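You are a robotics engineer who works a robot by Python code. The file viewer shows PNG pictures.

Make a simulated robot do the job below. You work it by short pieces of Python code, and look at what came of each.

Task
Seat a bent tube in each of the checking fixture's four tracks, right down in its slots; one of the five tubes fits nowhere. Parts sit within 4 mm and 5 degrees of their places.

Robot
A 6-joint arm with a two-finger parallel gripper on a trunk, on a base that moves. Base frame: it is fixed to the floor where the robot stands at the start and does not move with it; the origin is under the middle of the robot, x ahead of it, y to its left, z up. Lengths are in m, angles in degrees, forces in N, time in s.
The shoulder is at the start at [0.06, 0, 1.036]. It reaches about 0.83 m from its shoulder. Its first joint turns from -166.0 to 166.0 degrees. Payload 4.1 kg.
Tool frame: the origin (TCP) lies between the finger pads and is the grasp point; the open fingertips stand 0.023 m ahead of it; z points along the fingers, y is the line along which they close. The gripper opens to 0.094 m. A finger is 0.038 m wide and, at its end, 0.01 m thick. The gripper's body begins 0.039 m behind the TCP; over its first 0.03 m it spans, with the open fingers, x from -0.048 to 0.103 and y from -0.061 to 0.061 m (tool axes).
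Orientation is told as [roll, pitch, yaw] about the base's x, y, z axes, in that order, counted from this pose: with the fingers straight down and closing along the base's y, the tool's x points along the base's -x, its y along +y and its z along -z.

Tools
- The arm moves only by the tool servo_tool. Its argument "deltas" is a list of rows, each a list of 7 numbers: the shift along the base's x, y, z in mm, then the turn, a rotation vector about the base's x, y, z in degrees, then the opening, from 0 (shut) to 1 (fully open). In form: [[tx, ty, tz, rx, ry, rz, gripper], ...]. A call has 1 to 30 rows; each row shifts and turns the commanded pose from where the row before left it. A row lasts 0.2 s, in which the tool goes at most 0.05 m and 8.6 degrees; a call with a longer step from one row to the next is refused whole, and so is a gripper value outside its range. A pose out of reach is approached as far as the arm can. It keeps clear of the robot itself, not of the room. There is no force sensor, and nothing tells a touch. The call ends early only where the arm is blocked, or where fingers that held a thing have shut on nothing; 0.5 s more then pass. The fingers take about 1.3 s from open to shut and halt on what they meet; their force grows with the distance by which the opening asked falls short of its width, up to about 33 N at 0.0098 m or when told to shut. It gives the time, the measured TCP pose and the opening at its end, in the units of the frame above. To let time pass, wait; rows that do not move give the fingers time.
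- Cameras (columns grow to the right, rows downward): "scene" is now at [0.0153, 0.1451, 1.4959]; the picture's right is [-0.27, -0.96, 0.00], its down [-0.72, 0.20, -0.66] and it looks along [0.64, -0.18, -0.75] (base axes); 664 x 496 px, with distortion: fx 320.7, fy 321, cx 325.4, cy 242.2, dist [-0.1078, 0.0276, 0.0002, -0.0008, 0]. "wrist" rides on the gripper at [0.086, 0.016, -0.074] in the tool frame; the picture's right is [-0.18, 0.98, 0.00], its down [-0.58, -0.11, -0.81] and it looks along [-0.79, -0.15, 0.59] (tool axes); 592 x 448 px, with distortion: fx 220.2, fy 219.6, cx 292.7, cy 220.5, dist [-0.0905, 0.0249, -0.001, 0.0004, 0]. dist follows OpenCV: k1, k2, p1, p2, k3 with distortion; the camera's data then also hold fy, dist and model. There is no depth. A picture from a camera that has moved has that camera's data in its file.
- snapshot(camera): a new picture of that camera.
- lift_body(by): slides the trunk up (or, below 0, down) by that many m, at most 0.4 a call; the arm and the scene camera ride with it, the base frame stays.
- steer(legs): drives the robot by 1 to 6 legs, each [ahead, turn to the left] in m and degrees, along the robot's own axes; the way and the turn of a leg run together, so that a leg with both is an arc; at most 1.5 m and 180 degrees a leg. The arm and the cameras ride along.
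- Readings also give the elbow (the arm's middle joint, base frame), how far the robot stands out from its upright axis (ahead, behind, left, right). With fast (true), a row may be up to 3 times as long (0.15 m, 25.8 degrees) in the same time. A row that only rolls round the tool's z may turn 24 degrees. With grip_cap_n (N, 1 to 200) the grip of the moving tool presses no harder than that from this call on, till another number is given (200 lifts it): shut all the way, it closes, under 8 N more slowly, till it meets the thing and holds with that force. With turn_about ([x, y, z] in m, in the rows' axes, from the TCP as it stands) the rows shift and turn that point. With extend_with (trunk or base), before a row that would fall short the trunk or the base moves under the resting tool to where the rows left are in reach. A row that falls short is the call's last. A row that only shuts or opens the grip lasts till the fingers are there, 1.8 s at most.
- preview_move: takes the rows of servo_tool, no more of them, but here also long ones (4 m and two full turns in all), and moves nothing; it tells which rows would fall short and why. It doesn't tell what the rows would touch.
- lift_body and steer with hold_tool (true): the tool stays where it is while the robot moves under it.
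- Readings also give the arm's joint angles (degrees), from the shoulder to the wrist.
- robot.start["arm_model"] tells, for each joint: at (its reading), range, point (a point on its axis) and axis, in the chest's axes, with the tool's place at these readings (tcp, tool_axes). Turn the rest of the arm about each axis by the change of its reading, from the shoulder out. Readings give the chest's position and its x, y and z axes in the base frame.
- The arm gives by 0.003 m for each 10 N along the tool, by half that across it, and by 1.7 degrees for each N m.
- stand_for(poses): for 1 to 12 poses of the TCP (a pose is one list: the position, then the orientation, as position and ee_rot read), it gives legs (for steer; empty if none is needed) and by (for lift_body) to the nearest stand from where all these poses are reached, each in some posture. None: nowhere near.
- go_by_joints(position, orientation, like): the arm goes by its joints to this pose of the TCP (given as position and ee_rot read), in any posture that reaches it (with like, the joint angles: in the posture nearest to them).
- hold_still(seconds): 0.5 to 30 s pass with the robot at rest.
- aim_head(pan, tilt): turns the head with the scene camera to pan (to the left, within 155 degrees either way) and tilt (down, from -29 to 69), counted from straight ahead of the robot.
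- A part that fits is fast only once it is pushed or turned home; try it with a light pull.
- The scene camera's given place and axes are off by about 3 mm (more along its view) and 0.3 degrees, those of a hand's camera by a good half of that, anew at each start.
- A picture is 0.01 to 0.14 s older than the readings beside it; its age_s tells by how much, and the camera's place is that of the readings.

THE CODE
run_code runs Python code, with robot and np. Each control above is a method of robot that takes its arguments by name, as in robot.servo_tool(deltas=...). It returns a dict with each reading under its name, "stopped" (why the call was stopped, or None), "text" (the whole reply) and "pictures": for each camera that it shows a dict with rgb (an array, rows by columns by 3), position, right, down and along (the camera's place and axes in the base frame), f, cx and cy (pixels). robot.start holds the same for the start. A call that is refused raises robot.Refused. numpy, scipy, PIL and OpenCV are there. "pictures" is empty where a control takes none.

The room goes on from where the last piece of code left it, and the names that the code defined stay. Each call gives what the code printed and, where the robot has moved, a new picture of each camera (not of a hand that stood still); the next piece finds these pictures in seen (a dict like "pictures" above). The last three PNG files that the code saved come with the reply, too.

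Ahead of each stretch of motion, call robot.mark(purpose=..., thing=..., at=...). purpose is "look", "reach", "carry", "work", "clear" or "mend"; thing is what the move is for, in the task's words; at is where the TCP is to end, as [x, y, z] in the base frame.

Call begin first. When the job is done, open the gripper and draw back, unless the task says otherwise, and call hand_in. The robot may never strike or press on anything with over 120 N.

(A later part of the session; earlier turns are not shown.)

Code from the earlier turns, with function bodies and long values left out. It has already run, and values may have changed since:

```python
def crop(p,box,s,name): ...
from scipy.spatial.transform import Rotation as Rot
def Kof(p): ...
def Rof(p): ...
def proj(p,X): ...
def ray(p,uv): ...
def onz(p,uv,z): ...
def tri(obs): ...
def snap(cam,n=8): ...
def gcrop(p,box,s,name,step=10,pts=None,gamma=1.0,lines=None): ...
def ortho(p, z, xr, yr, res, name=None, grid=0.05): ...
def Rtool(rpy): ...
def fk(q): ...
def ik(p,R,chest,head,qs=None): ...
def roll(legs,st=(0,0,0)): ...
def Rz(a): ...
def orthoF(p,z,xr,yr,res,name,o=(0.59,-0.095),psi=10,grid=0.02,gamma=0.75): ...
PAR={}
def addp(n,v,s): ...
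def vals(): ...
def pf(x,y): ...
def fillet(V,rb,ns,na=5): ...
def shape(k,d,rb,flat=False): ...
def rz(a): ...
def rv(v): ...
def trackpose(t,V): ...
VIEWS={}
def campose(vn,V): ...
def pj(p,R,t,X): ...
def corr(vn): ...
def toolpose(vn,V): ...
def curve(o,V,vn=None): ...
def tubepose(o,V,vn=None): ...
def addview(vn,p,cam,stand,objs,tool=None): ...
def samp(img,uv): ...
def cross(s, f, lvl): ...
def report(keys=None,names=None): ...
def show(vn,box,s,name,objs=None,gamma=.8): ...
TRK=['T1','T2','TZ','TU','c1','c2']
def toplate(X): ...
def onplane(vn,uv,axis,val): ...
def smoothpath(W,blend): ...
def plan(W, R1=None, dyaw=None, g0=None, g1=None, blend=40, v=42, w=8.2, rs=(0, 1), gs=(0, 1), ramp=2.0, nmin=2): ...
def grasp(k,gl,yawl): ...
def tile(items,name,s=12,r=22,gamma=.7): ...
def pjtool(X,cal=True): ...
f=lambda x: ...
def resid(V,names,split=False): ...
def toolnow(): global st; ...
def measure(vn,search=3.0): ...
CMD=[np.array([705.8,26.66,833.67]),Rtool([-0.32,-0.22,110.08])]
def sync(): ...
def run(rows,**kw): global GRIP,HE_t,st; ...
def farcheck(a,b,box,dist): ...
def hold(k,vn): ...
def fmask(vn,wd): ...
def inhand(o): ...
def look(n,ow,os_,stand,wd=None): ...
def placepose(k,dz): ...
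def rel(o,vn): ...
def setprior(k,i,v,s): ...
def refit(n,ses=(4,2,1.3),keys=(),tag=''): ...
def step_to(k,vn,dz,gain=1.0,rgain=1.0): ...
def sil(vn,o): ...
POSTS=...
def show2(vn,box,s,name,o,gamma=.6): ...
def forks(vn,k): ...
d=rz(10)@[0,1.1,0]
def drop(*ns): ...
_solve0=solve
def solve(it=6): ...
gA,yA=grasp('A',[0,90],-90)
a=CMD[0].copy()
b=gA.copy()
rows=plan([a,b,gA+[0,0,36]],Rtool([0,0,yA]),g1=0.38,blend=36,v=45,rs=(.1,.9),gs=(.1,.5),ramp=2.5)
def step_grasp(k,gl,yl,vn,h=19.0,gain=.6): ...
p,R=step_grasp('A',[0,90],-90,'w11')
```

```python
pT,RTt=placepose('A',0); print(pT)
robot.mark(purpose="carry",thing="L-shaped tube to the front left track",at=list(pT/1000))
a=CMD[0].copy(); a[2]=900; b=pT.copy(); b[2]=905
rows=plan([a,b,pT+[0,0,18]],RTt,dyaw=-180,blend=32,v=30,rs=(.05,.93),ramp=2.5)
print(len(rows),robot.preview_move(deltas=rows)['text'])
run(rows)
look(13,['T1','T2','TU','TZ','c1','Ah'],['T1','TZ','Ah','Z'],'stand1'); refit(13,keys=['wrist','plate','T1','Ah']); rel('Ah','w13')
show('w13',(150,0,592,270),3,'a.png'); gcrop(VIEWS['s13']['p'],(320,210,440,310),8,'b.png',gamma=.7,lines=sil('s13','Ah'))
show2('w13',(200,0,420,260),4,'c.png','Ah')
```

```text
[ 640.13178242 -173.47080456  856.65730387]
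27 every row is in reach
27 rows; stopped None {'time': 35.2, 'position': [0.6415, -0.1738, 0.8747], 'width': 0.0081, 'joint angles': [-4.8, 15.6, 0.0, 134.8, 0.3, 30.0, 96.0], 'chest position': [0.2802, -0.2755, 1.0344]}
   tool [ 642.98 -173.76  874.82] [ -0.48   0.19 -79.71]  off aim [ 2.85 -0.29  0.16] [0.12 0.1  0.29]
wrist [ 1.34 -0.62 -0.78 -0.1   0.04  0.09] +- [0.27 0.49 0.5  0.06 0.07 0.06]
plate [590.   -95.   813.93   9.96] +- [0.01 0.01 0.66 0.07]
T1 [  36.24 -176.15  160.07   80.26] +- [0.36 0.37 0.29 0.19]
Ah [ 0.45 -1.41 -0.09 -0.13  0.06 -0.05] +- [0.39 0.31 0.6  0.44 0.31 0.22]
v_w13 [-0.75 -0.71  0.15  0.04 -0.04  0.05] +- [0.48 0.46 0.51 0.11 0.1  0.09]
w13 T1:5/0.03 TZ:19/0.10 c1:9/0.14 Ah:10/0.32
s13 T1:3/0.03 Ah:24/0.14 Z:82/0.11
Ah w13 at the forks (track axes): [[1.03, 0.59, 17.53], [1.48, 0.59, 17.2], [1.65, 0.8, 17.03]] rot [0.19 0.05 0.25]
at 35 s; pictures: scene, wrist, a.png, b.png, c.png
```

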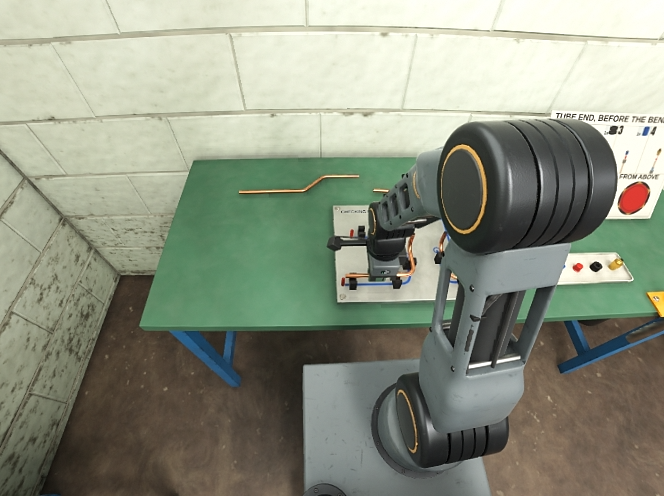

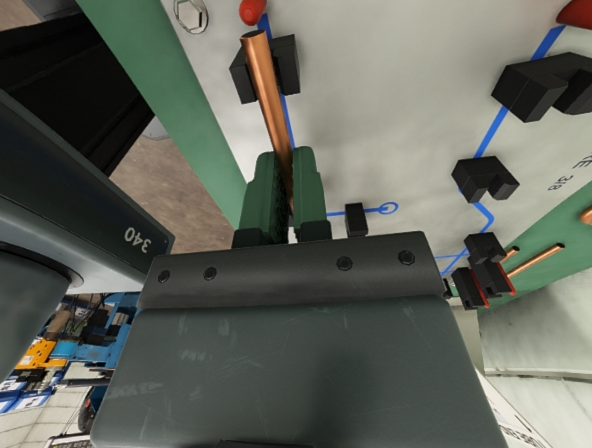

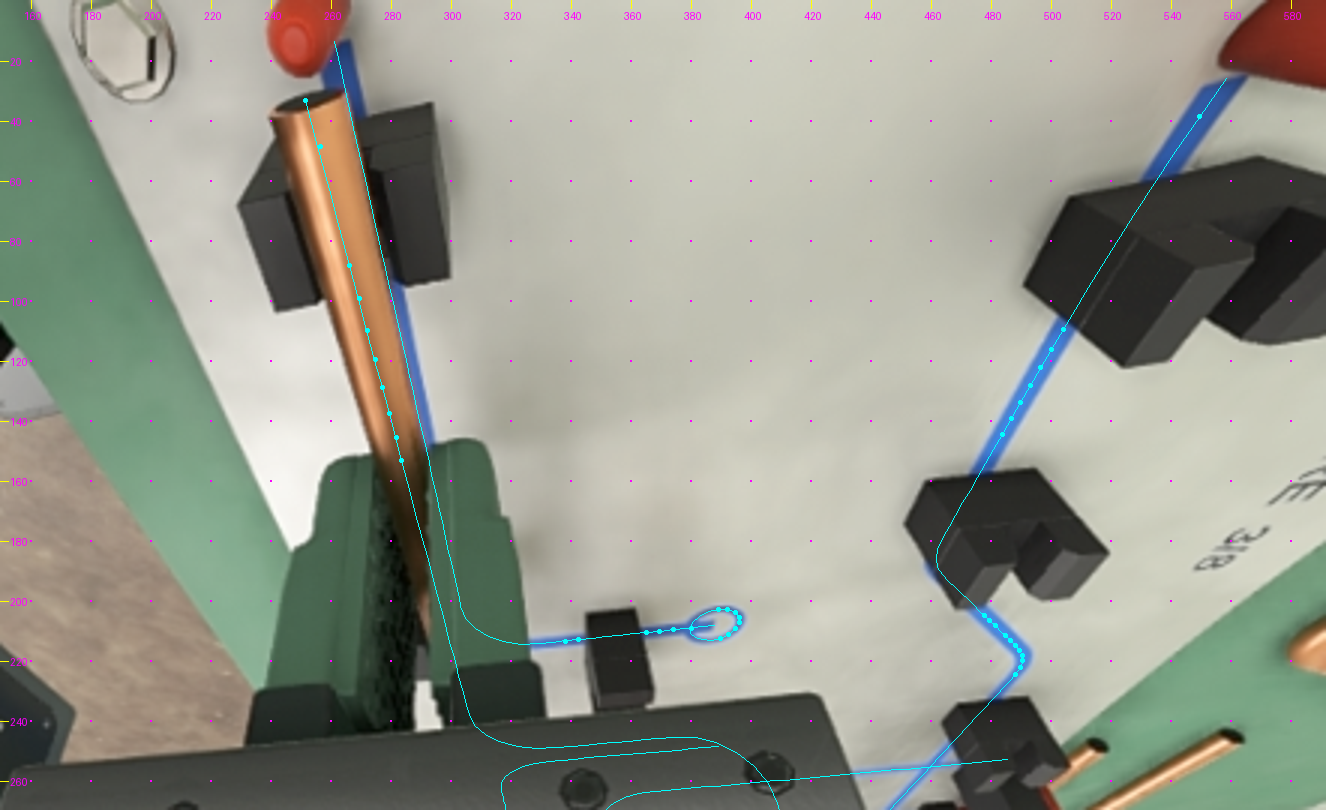

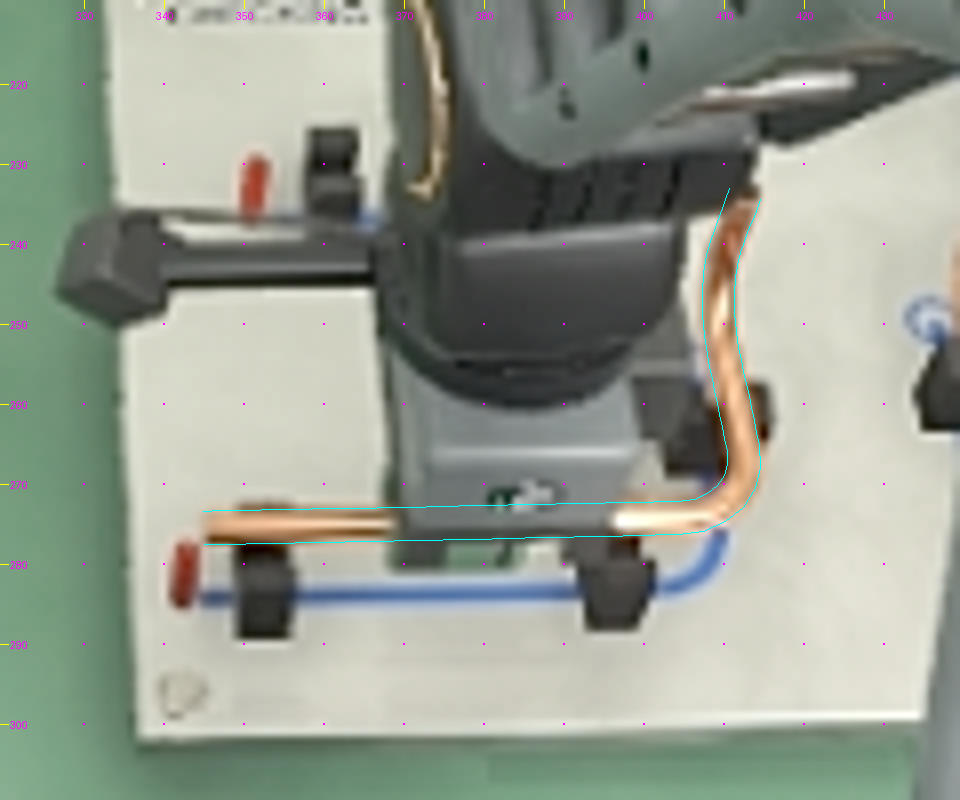

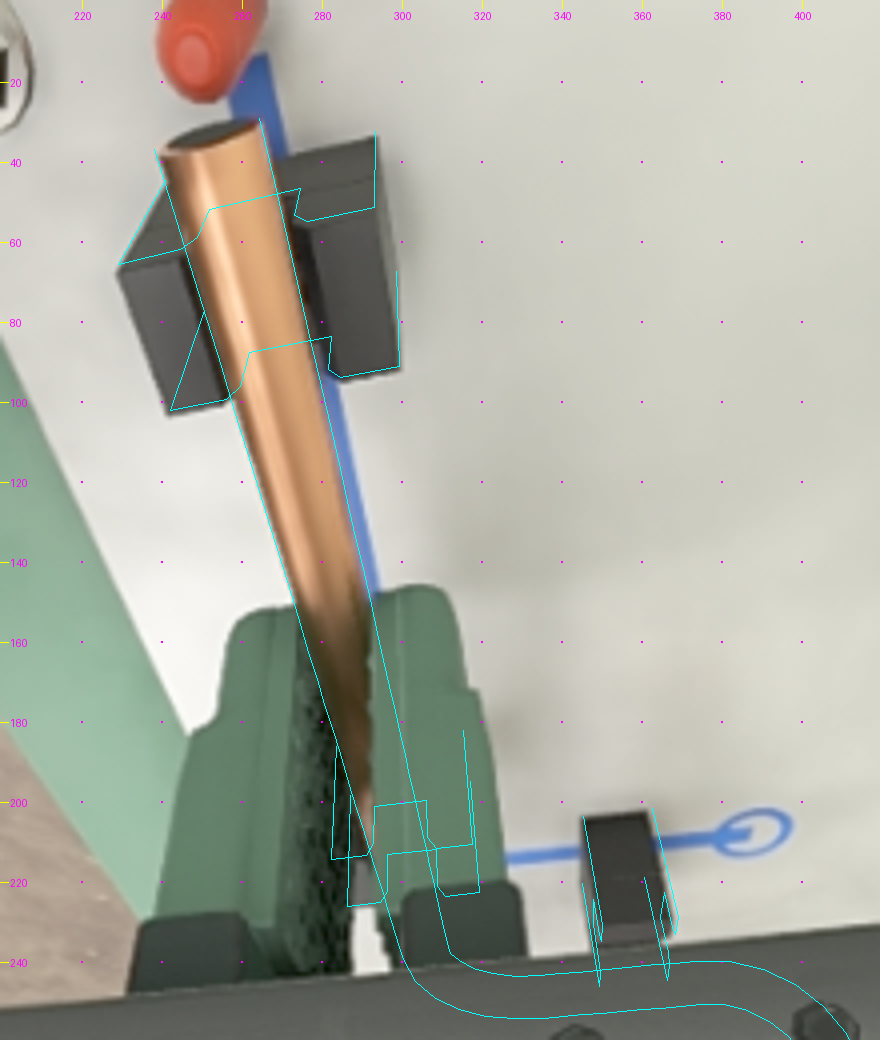

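```python
p,R=step_to('A','w13',10.0,1.0,0.6)
run(plan([p],R,v=6,ramp=1))
look(14,['T1','TZ','c1','Ah'],['Ah','Z'],'stand1'); refit(14,(3,1.5),keys=['Ah']); e=rel('Ah','w14')
show2('w14',(200,0,420,260),4,'c.png','Ah')
```

```text
step [-1.16 -0.74 -7.36] [-0.1  -0.05 -0.15]
3 rows; stopped None {'time': 36.2, 'position': [0.6405, -0.174, 0.8663], 'width': 0.0081, 'joint angles': [-4.8, 16.7, 0.0, 135.2, 0.4, 28.5, 95.9], 'chest position': [0.2802, -0.2755, 1.0344]}
   tool [ 640.37 -174.2   866.37] [ -0.42   0.21 -79.77]  off aim [ 1.4   0.01 -0.93] [0.25 0.09 0.38]
Ah [ 0.5  -1.35 -0.14 -0.14  0.09 -0.06] +- [0.36 0.27 0.57 0.44 0.29 0.19]
v_w14 [ 0.04 -0.05 -0.08 -0.01  0.04  0.03] +- [0.43 0.42 0.49 0.1  0.09 0.08]
w14 T1:6/0.04 TZ:19/0.08 c1:8/0.12 Ah:9/0.41
s14 Ah:23/0.19 Z:81/0.11
Ah w14 at the forks (track axes): [[-0.65, 0.25, 9.91], [-0.15, 0.25, 9.56], [0.03, 0.48, 9.47]] rot [ 0.19 -0.04  0.27]
at 36 s; pictures: scene, wrist, c.png
```

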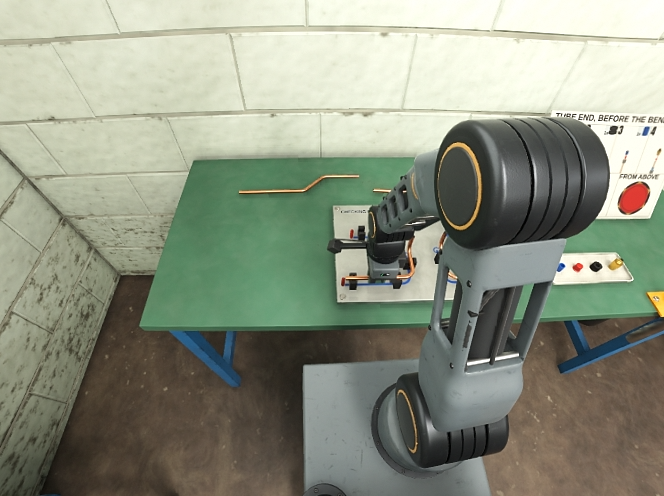

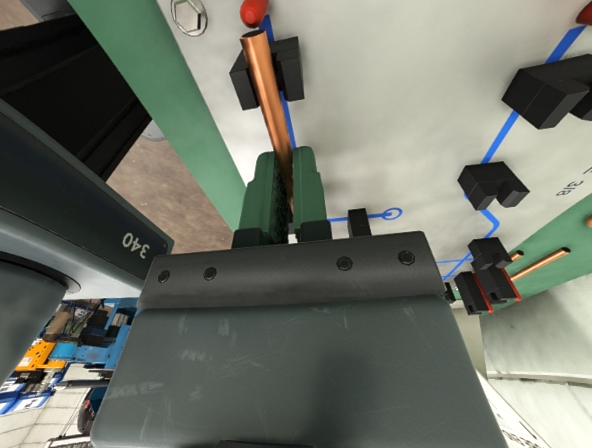

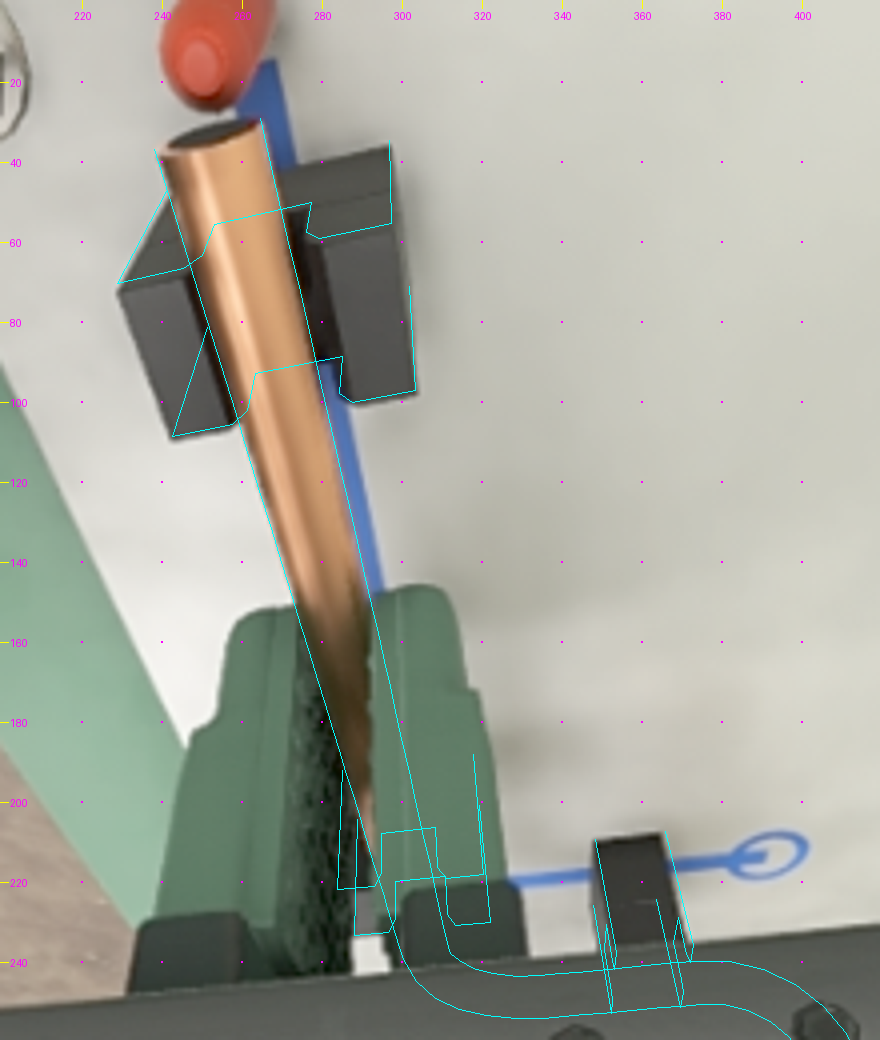

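```python
p,R=step_to('A','w14',-0.3,0.9,0.8)
robot.mark(purpose="work",thing="press the L-shaped tube down into its slots",at=list(p/1000))
def seatrows(p,R,n=4):
    d=p-CMD[0]; w=Rot.from_matrix(R@CMD[1].T).as_rotvec(degrees=True); fz=np.array([.12,.28,.35,.25]) if n==4 else np.ones(n)/n
    return [[float(d[0])*(i==0),float(d[1])*(i==0),float(d[2]*fz[i]),*[float(x)*(i==0) for x in w],0.0] for i in range(n)]
run(seatrows(p,R))
look(15,['T1','TZ','c1','Ah'],['Z'],'stand1'); refit(15,(3,1.5),keys=['Ah']); e=rel('Ah','w15')
show2('w15',(200,0,420,260),4,'c.png','Ah'); gcrop(VIEWS['s15']['p'],(320,210,440,310),8,'b.png',gamma=.7,lines=sil('s15','Ah'))
```

```text
step [  0.39  -0.1  -10.03] [-0.15  0.   -0.22]
4 rows; stopped None {'time': 37.2, 'position': [0.6411, -0.1741, 0.8583], 'width': 0.0081, 'joint angles': [-5.0, 18.4, 0.0, 135.1, -0.3, 27.0, 97.1], 'chest position': [0.28, -0.2756, 1.0345]}
   tool [ 641.97 -173.06  858.74] [ -0.45  -0.18 -80.29]  off aim [2.61 1.26 1.47] [0.02 0.05 0.08]
Ah [ 0.53 -1.41 -0.14 -0.12  0.07 -0.02] +- [0.35 0.25 0.57 0.43 0.29 0.18]
v_w15 [-0.69 -0.23  0.3  -0.07 -0.   -0.04] +- [0.41 0.4  0.5  0.1  0.09 0.08]
w15 T1:5/0.07 TZ:15/0.09 c1:8/0.12 Ah:9/0.35
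s15 Z:82/0.12
Ah w15 at the forks (track axes): [[0.48, 0.87, 1.63], [-0.02, 0.87, 2.1], [-0.2, 0.65, 2.19]] rot [-0.26  0.11 -0.27]
at 37 s; pictures: scene, wrist, c.png, b.png
```

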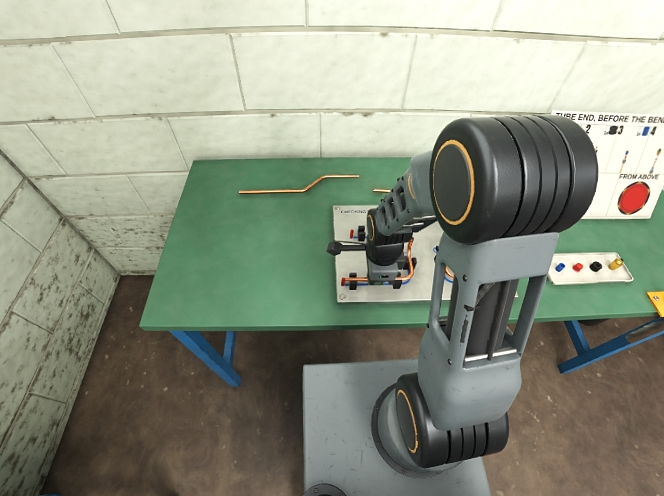

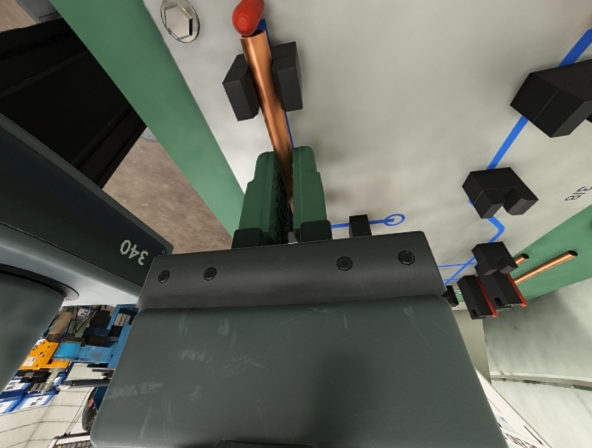

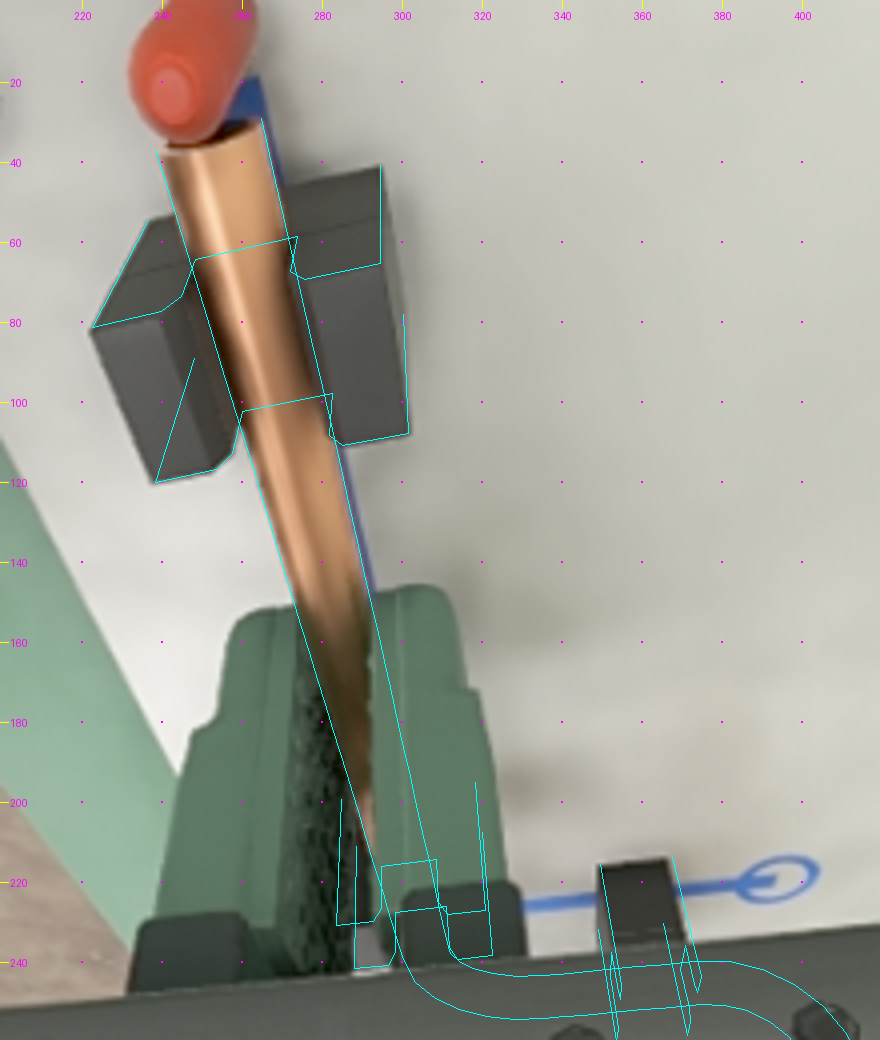

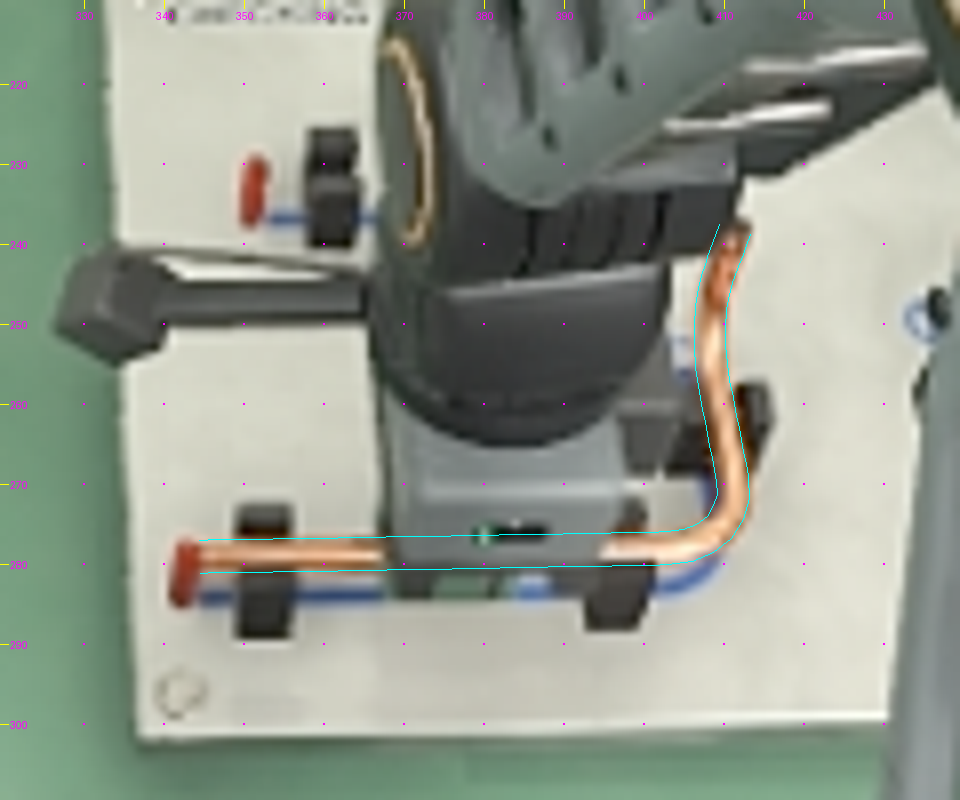

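```python
run([[0,-.3,-1.0,0,0,0,0],[0,0,-1.0,0,0,0,0]])
robot.mark(purpose="clear",thing="L-shaped tube in the front left track",at=list((CMD[0]+[0,0,80])/1000))
run([[0,0,0,0,0,0,0.33]])
addp('As',[0,0,23,0,0,0],[1,1,2,1,1,.5])
look(16,['T1','TZ','c1','As'],['As','Z'],'stand1'); refit(16,(3,1.5),keys=['As']); e=rel('As','w16')
show2('w16',(200,0,420,260),4,'c.png','As'); gcrop(VIEWS['s16']['p'],(320,210,440,310),8,'b.png',gamma=.7,lines=sil('s16','As'))
p=corr('w7'); H=rz(11.7); c=np.array([.28,-.2755,0])
L=[proj(p,np.array([[x,y,z] for x,y in[(0.177,0.194),(0.177,0.05),(0.177,-0.097),(0.12,-0.097),(0.06,-0.097)]])@H.T+c) for z in(0.875,0.80,0.75)]
gcrop(p,(400,60,592,350),4,'a.png',gamma=.6,lines=L,step=20)
```

```text
2 rows; stopped None {'time': 37.7, 'position': [0.6411, -0.1743, 0.858], 'width': 0.0081, 'joint angles': [-4.8, 18.4, 0.0, 135.1, 0.2, 26.8, 96.5], 'chest position': [0.2797, -0.2755, 1.0346]}
   tool [ 640.76 -174.31  857.84] [ -0.32   0.07 -80.25]  off aim [1.4  0.3  2.57] [ 0.29 -0.03  0.11]
1 rows; stopped None {'time': 38.7, 'position': [0.6423, -0.174, 0.8557], 'width': 0.031, 'joint angles': [-4.8, 19.0, 0.0, 135.2, -0.5, 26.3, 97.3], 'chest position': [0.2801, -0.2755, 1.0344]}
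   tool [ 640.15 -175.84  854.86] [ -0.46  -0.16 -80.24]  off aim [ 0.79 -1.22 -0.4 ] [0.04 0.07 0.12]
As [ 0.01  0.18 23.76  0.32 -0.09  0.13] +- [0.52 0.69 1.31 0.81 0.97 0.31]
v_w16 [ 0.66 -0.36 -0.28  0.09  0.15  0.08] +- [0.41 0.4  0.5  0.1  0.09 0.09]
w16 T1:3/0.02 TZ:12/0.07 c1:6/0.11 As:8/0.27
s16 As:19/0.16 Z:82/0.11
As w16 at the forks (track axes): [[-0.31, 0.18, 1.55], [-0.08, 0.18, 0.97], [0.01, 0.28, 0.83]] rot [ 0.32 -0.09  0.13]
at 39 s; pictures: scene, wrist, c.png, b.png, a.png
```

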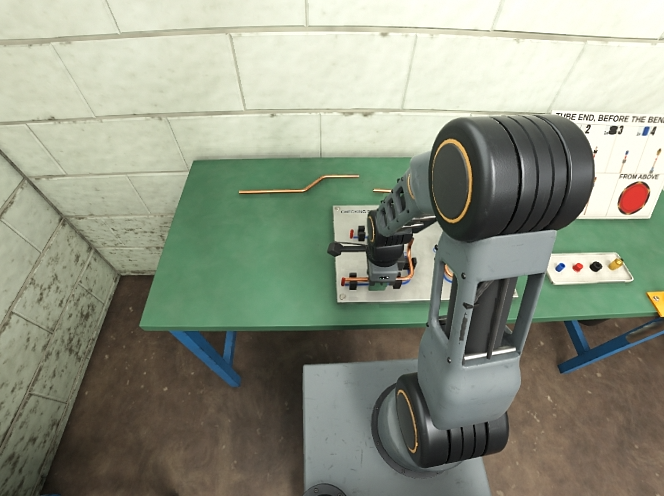

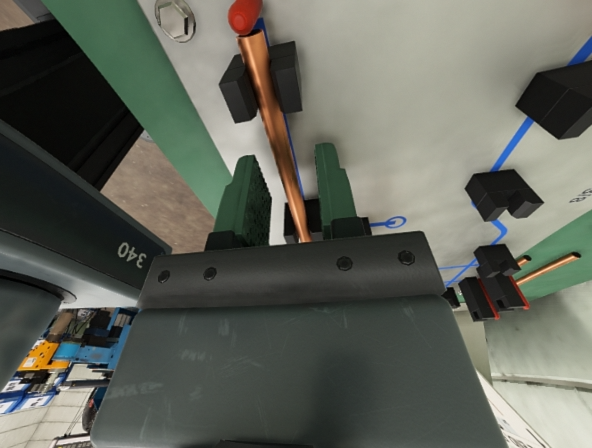

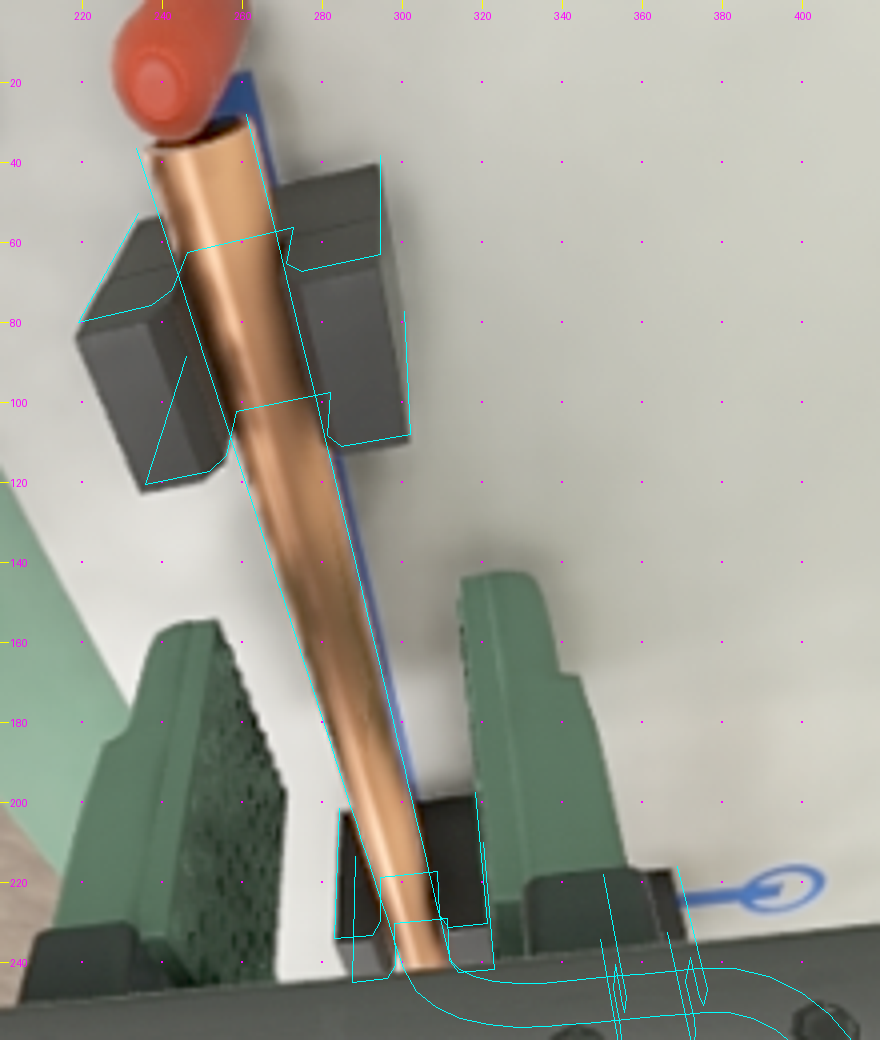

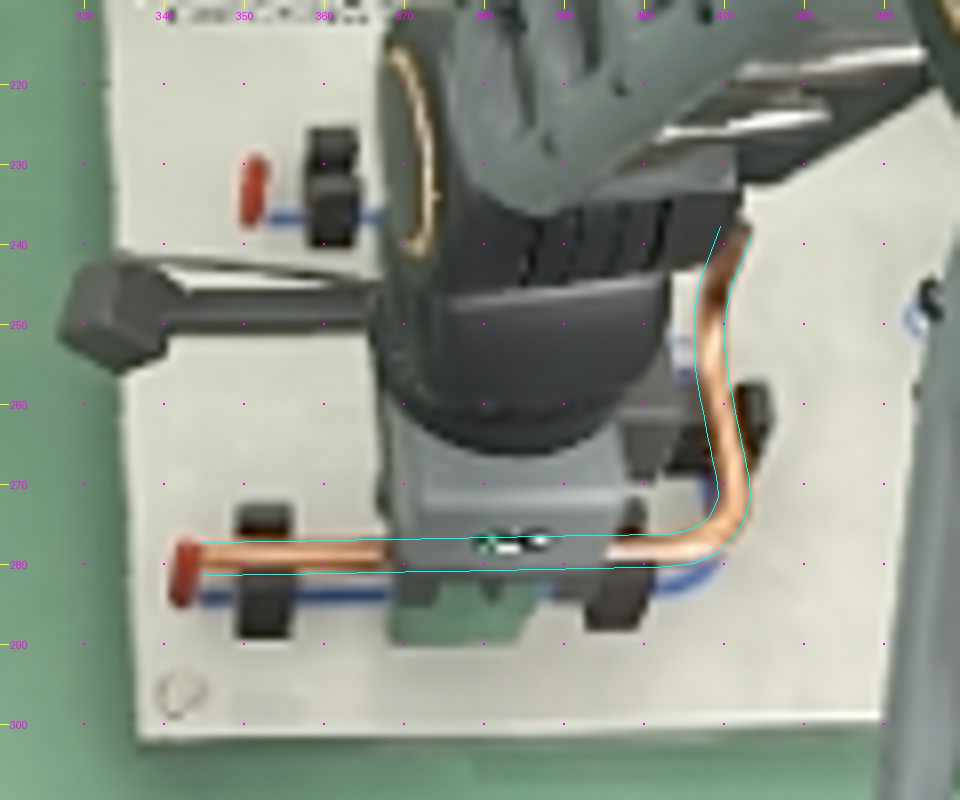

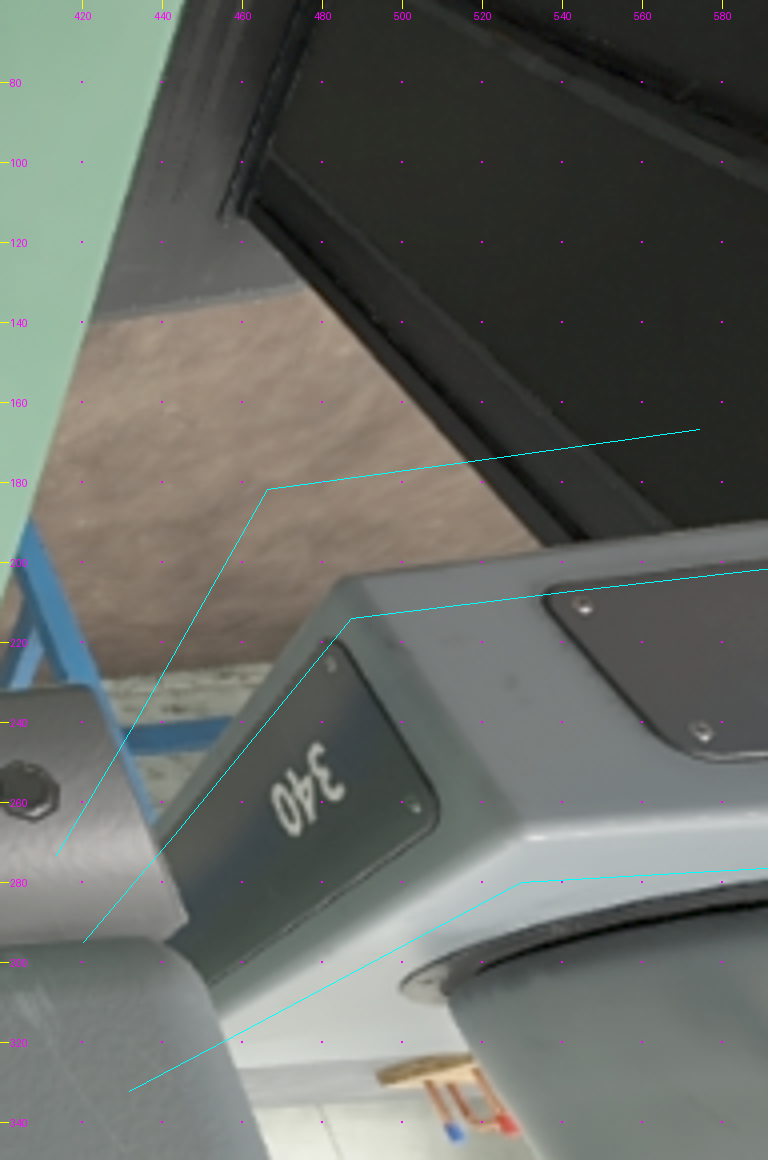

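```python
gZ,yZ=grasp('Z',[0,0],135); gU,yU=grasp('U',[100,-30],0); print(gZ,yZ,gU,yU)
ch=np.array([.28,-.2755,1.124])+rz(11.7)@[.12,0,0]
for nm,(p,y) in {'Z':(gZ/1000+[0,0,.019],yZ),'U':(gU/1000+[0,0,.019],yU),'TZ':([.826,-.243,.856],145),'TU':([.836,-.418,.883],10)}.items():
    q,e=ik(p,Rtool([0,0,y]),ch,11.7); print(nm,q.round(),round(e,1)); assert e<1
r=robot.lift_body(by=0.09); print(r['stopped'],r['position'],r['chest position'])
assert r['position'][2]>0.935
robot.mark(purpose="reach",thing="offset tube behind the fixture",at=list((gZ+[0,0,19])/1000))
r=robot.steer(legs=[[0.12,0]]); print(r['text']); st=r
```

```text
[964.39478858  28.94992482 804.3311536 ] 325.4978977768729 [1038.38227361 -427.65906483  804.3311536 ] 98.1757906192495
Z [-16.  69.   0.  65.  -0.  47.  62.] 0.0
U [  30.   77.    0.   47.    0.   56. -116.] 0.0
TZ [  12.   40.    0.  122.    0.   19. -146.] 0.0
TU [ 37.  40.   0. 112.   0.  28. -35.] 0.0
None [0.6403, -0.1744, 0.9448] [0.2819, -0.2754, 1.1266]
time: 41.7
position: [0.7585, -0.1486, 0.9454]
ee_rot: [-0.5, -0.3, -79.9]
width: 0.031
joint angles: [-4.7, 19.1, 0.0, 135.2, -0.5, 26.2, 97.2]
elbow: [0.5896, -0.1985, 1.4084]
trunk travel left (down, up): [-0.556, 0.034]
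robot x, y, heading: [0.403, -0.2498, 12.0]
stands out: [0.422, 0.255, 0.277, 0.268]
chest position: [0.3985, -0.2514, 1.1267]
chest axes: [[0.978, 0.2088, 0.0008], [-0.2088, 0.978, -0.0001], [-0.0008, 0.0, 1.0]]
head pan, tilt: [-2.9, 54.0]
at 42 s; pictures: scene, wrist
```

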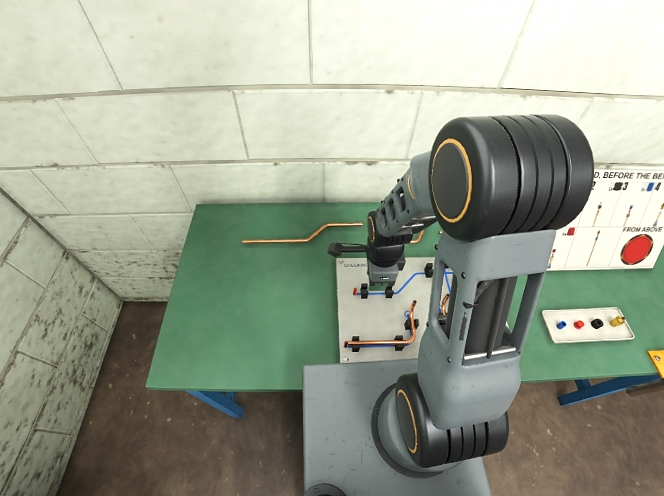

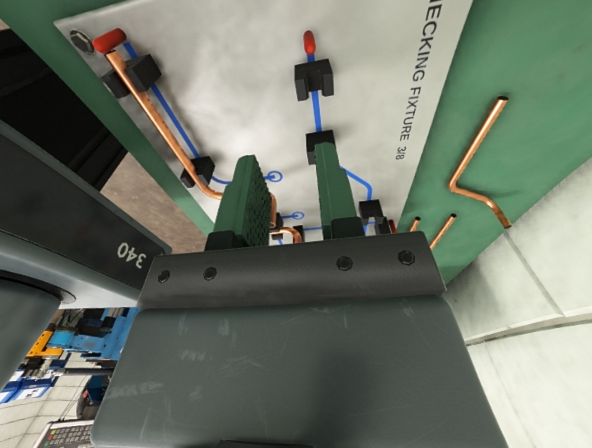

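```python
addp('stand2',[0]*3,[3,3,.3])
drop('s3','s7','s14','s15','w15','s10')
look(17,['T1','TZ','c1','c2','As','C'],['T1','TZ','As','Z'],'stand2'); refit(17,(5,3,1.5),keys=['stand2','As','Z','Cd']); rel('As','w17')
Rt,tt=toolpose('w17',vals()); CMD[0]=tt.copy(); CMD[1]=Rt.copy(); sync()
GZ=[5.0,-5.0]
gZ,yZ=grasp('Z',GZ,135); print(gZ,yZ)
rows=plan([gZ+[-15,-15,100],gZ+[0,0,36]],Rtool([0,0,yZ]),g1=0.38,blend=50,v=42,rs=(0,.85),ramp=2.5)
print(robot.preview_move(deltas=rows)['text'])
run(rows)
look(18,['Z','C'],TRK+['As','Bs','Z','C','U'],'stand2'); refit(18,keys=['stand2','wrist','ztube','plate','Z','Zd','As','Bs'])
show('w18',(0,0,592,300),2,'a.png'); show('s18',(220,200,540,380),4,'b.png')
```

```text
stand2 [-0.37 -0.02  0.02] +- [0.69 0.76 0.1 ]
As [-0.24  0.34 24.18 -0.1  -0.01 -0.28] +- [0.4  0.58 0.62 0.36 0.93 0.22]
Z [964.14  29.17 190.51] +- [0.51 0.55 0.11]
Cd [127.75  90.82  51.99  64.45] +- [14.98  1.05 15.    0.41]
v_w17 [ 0.07 -0.18  0.17  0.06  0.04 -0.02] +- [0.55 0.45 0.49 0.1  0.1  0.09]
w17 T1:6/0.02 TZ:17/0.05 c1:6/0.06 c2:5/0.11 As:19/0.50 C:54/0.18
s17 TZ:11/0.03 As:39/0.13 Z:85/0.11
As w17 at the forks (track axes): [[0.46, 0.34, 0.93], [-0.05, 0.34, 1.11], [-0.24, 0.11, 1.19]] rot [-0.1  -0.01 -0.28]
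   tool [ 758.02 -148.7   944.95] [ -0.37  -0.3  -79.98]  off aim [ 0.23 -0.03  0.33] [-0.06  0.01 -0.06]
[958.31661739  33.16957848 804.34073584] 325.50686451627706
every row is in reach
10 rows; stopped None {'time': 44.1, 'position': [0.9586, 0.0324, 0.8409], 'width': 0.034, 'joint angles': [-16.4, 65.5, 0.0, 67.9, 0.0, 46.7, 62.9], 'chest position': [0.3992, -0.2512, 1.1252]}
   tool [958.54  31.68 840.09] [ -0.04   0.03 -34.53]  off aim [ 0.22 -1.49 -0.25] [-0.01  0.05 -0.03]
stand2 [-0.51  0.12  0.03] +- [0.54 0.61 0.07]
wrist [ 1.49 -0.56 -1.   -0.11  0.06  0.1 ] +- [0.22 0.49 0.45 0.06 0.07 0.05]
ztube [804.4] +- [0.67]
plate [590.   -95.   814.34   9.97] +- [0.01 0.01 0.63 0.07]
Z [964.28  29.04 190.52] +- [0.46 0.5  0.1 ]
Zd [110.06  59.95 195.19] +- [0.28 0.18 0.27]
As [-0.2   0.35 24.25 -0.06  0.01 -0.31] +- [0.39 0.56 0.6  0.35 0.93 0.21]
Bs [ 0.04 -0.49 23.15 -0.26 -0.05  0.05] +- [0.39 0.61 1.02 0.88 0.93 0.24]
v_w18 [-0.01 -0.17 -0.23  0.01  0.01 -0.  ] +- [0.49 0.48 0.54 0.13 0.13 0.14]
w18 Z:40/0.12
s18 TZ:9/0.05 TU:29/0.06 As:13/0.10 Bs:20/0.27 Z:50/0.17 C:18/0.13 U:75/0.12
at 44 s; pictures: scene, wrist, a.png, b.png
```

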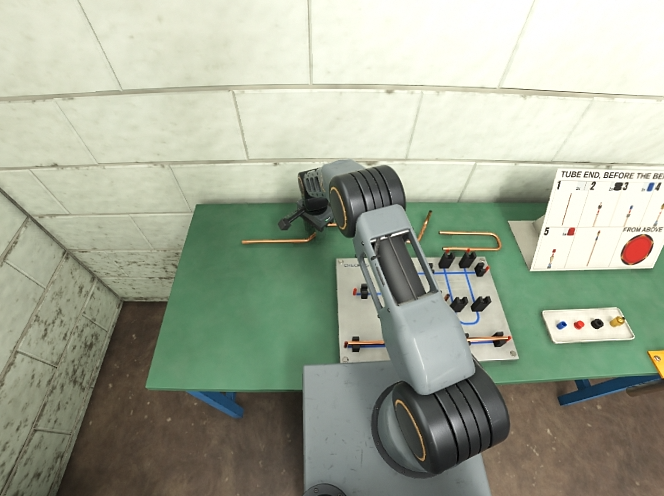

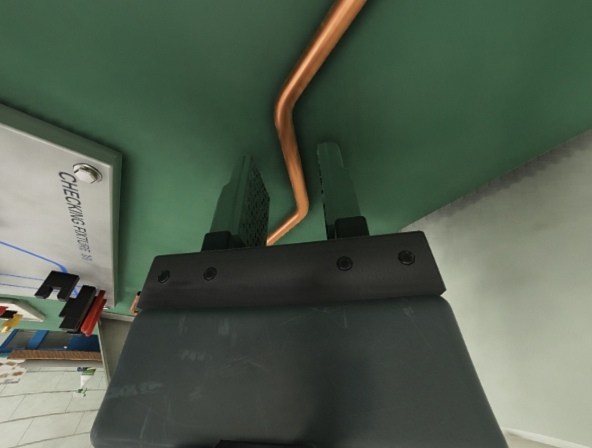

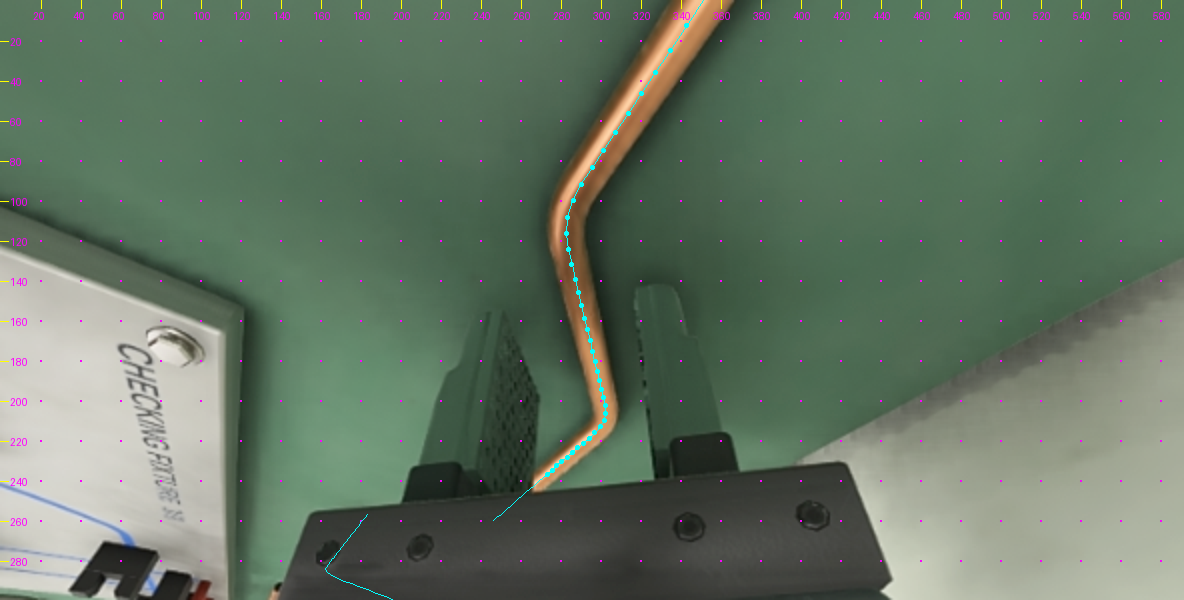

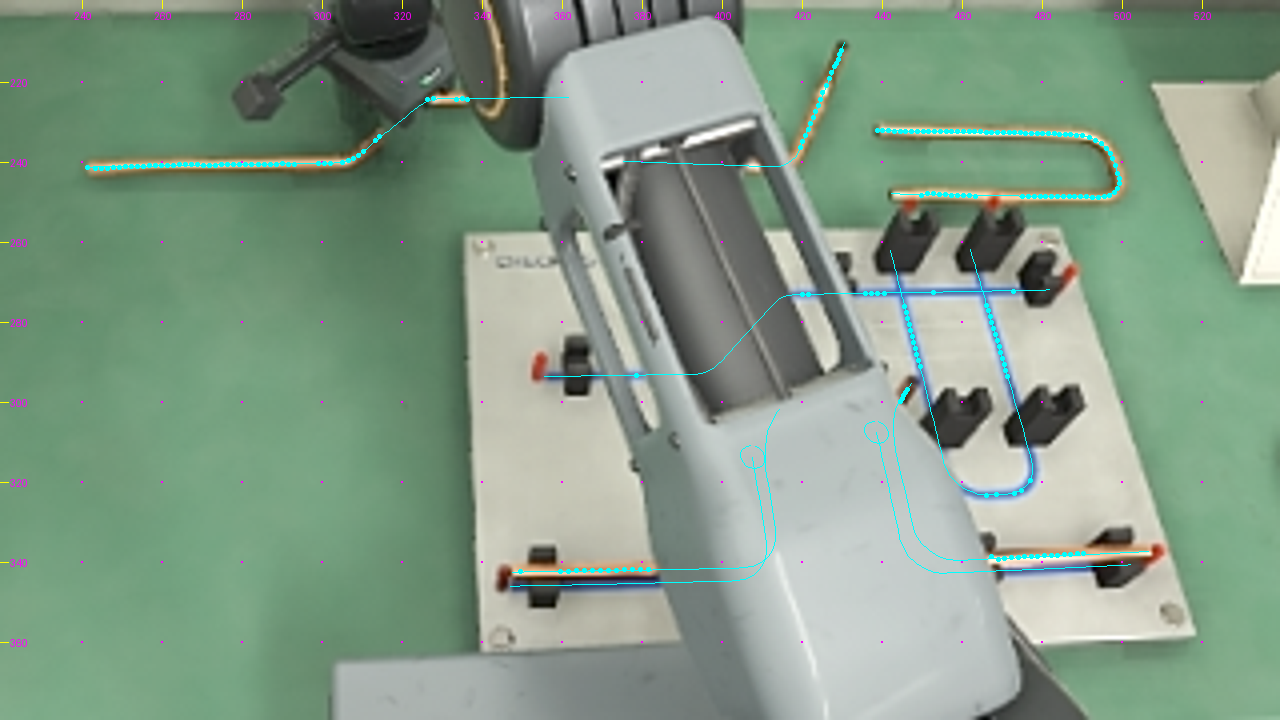

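```python
SEAT={'A':23.8,'B':23.8,'Z':23.8,'U':50.}
p,R=step_grasp('Z',GZ,135,'w18',h=18.9)
run(plan([p],R,v=9,ramp=1)+[[0,0,0,0,0,0,0.0]])
look(19,['Zh'],['Zh'],'stand2'); hold('Z','w19'); refit(19,(4,1.5),keys=['Zh']); print(inhand('Zh'))
show('w19',(150,0,450,260),4,'a.png')
print('wall foot',onz(corr('w18'),[(402,228),(590,130)],0.7996))
pT,RTt=placepose('Z',0); print(pT)
a=CMD[0].copy(); a[2]=940; b=pT.copy(); b[2]=940
rows=plan([a,[868,-40,940],b,pT+[0,0,22]],RTt,dyaw=180,blend=45,v=40,w=8.4,rs=(.2,.86),ramp=2.2)
print(len(rows),robot.preview_move(deltas=rows)['text'])
def sweep(rows,o):
    Rh,th=inhand(o); X=shape(o[0],PAR[o[0]+'d'][0],23.5)[0]@Rh.T+th; p,R=CMD[0].copy(),CMD[1].copy(); out=[]
    for r_ in rows:
        for j in range(3):
            p=p+np.array(r_[:3])/3; R=rv(np.array(r_[3:6])/3)@R; out.append(X@R.T+p)
    return np.array(out)
SW=sweep(rows,'Zh'); Q=toplate(SW.reshape(-1,3)); print('plate x range',Q[:,0].min(),Q[:,0].max(), 'wall',toplate(onz(corr('w18'),[(402,228)],0.7996)*1000))
from scipy.spatial import cKDTree
def clear(SW,objs):
    V=vals(); tr=cKDTree(SW.reshape(-1,3))
    for o in objs: print(o,tr.query(curve(o,V)[0])[0].min().round(1),end='; ')
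    Rk,tk=trackpose('TU',V); Xf=np.array([[x+i,y+j,z] for x,y,a in POSTS['U'] for i in(-8,0,8) for j in(-13.7,0,13.7) for z in range(20,60,3)])@Rk.T+tk
    print('tall forks',tr.query(Xf)[0].min().round(1))
clear(SW,['As','Bs','C','U'])
```

```text
grasp [958.45  33.05 804.4 ] 325.52 off [-0.61 -1.07 -0.27] [-0.01  0.06 -0.  ]
4 rows; stopped None {'time': 46.0, 'position': [0.9601, 0.0346, 0.8233], 'width': 0.0085, 'joint angles': [-16.5, 68.2, 0.0, 65.8, 0.0, 46.1, 63.1], 'chest position': [0.3991, -0.2511, 1.1251]}
   tool [960.76  34.09 822.58] [ -0.04  -0.   -34.52]  off aim [ 1.95  0.4  -0.88] [-0.04  0.06 -0.04]
Zh [-0.59  1.87 -0.14 -0.02  0.03  0.07] +- [0.54 0.31 0.65 0.47 0.38 0.33]
v_w19 [-0.05 -0.16 -0.11  0.03 -0.   -0.  ] +- [0.58 0.57 0.59 0.15 0.15 0.15]
w19 Zh:15/0.14
s19 Zh:35/0.10
(array([[ 0.70783498, -0.7063776 , -0.00056403],
       [-0.70637776, -0.70783432, -0.00101845],
       [ 0.00032017,  0.00111931, -0.99999932]]), array([-6.97189696, -0.11383063, 18.05079081]))
wall foot [[1.09059684 0.04883554 0.7996    ]
 [1.06943676 0.17461459 0.7996    ]]
[ 830.77695832 -246.83942035  856.11801525]
28 every row is in reach
plate x range 50.642112646151936 450.3846319665761 wall [[517.93112272  55.07475143 -14.67128495]]
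As 36.0; Bs 36.9; C 72.8; U 104.2; tall forks 16.5
at 46 s; pictures: scene, wrist, a.png
```

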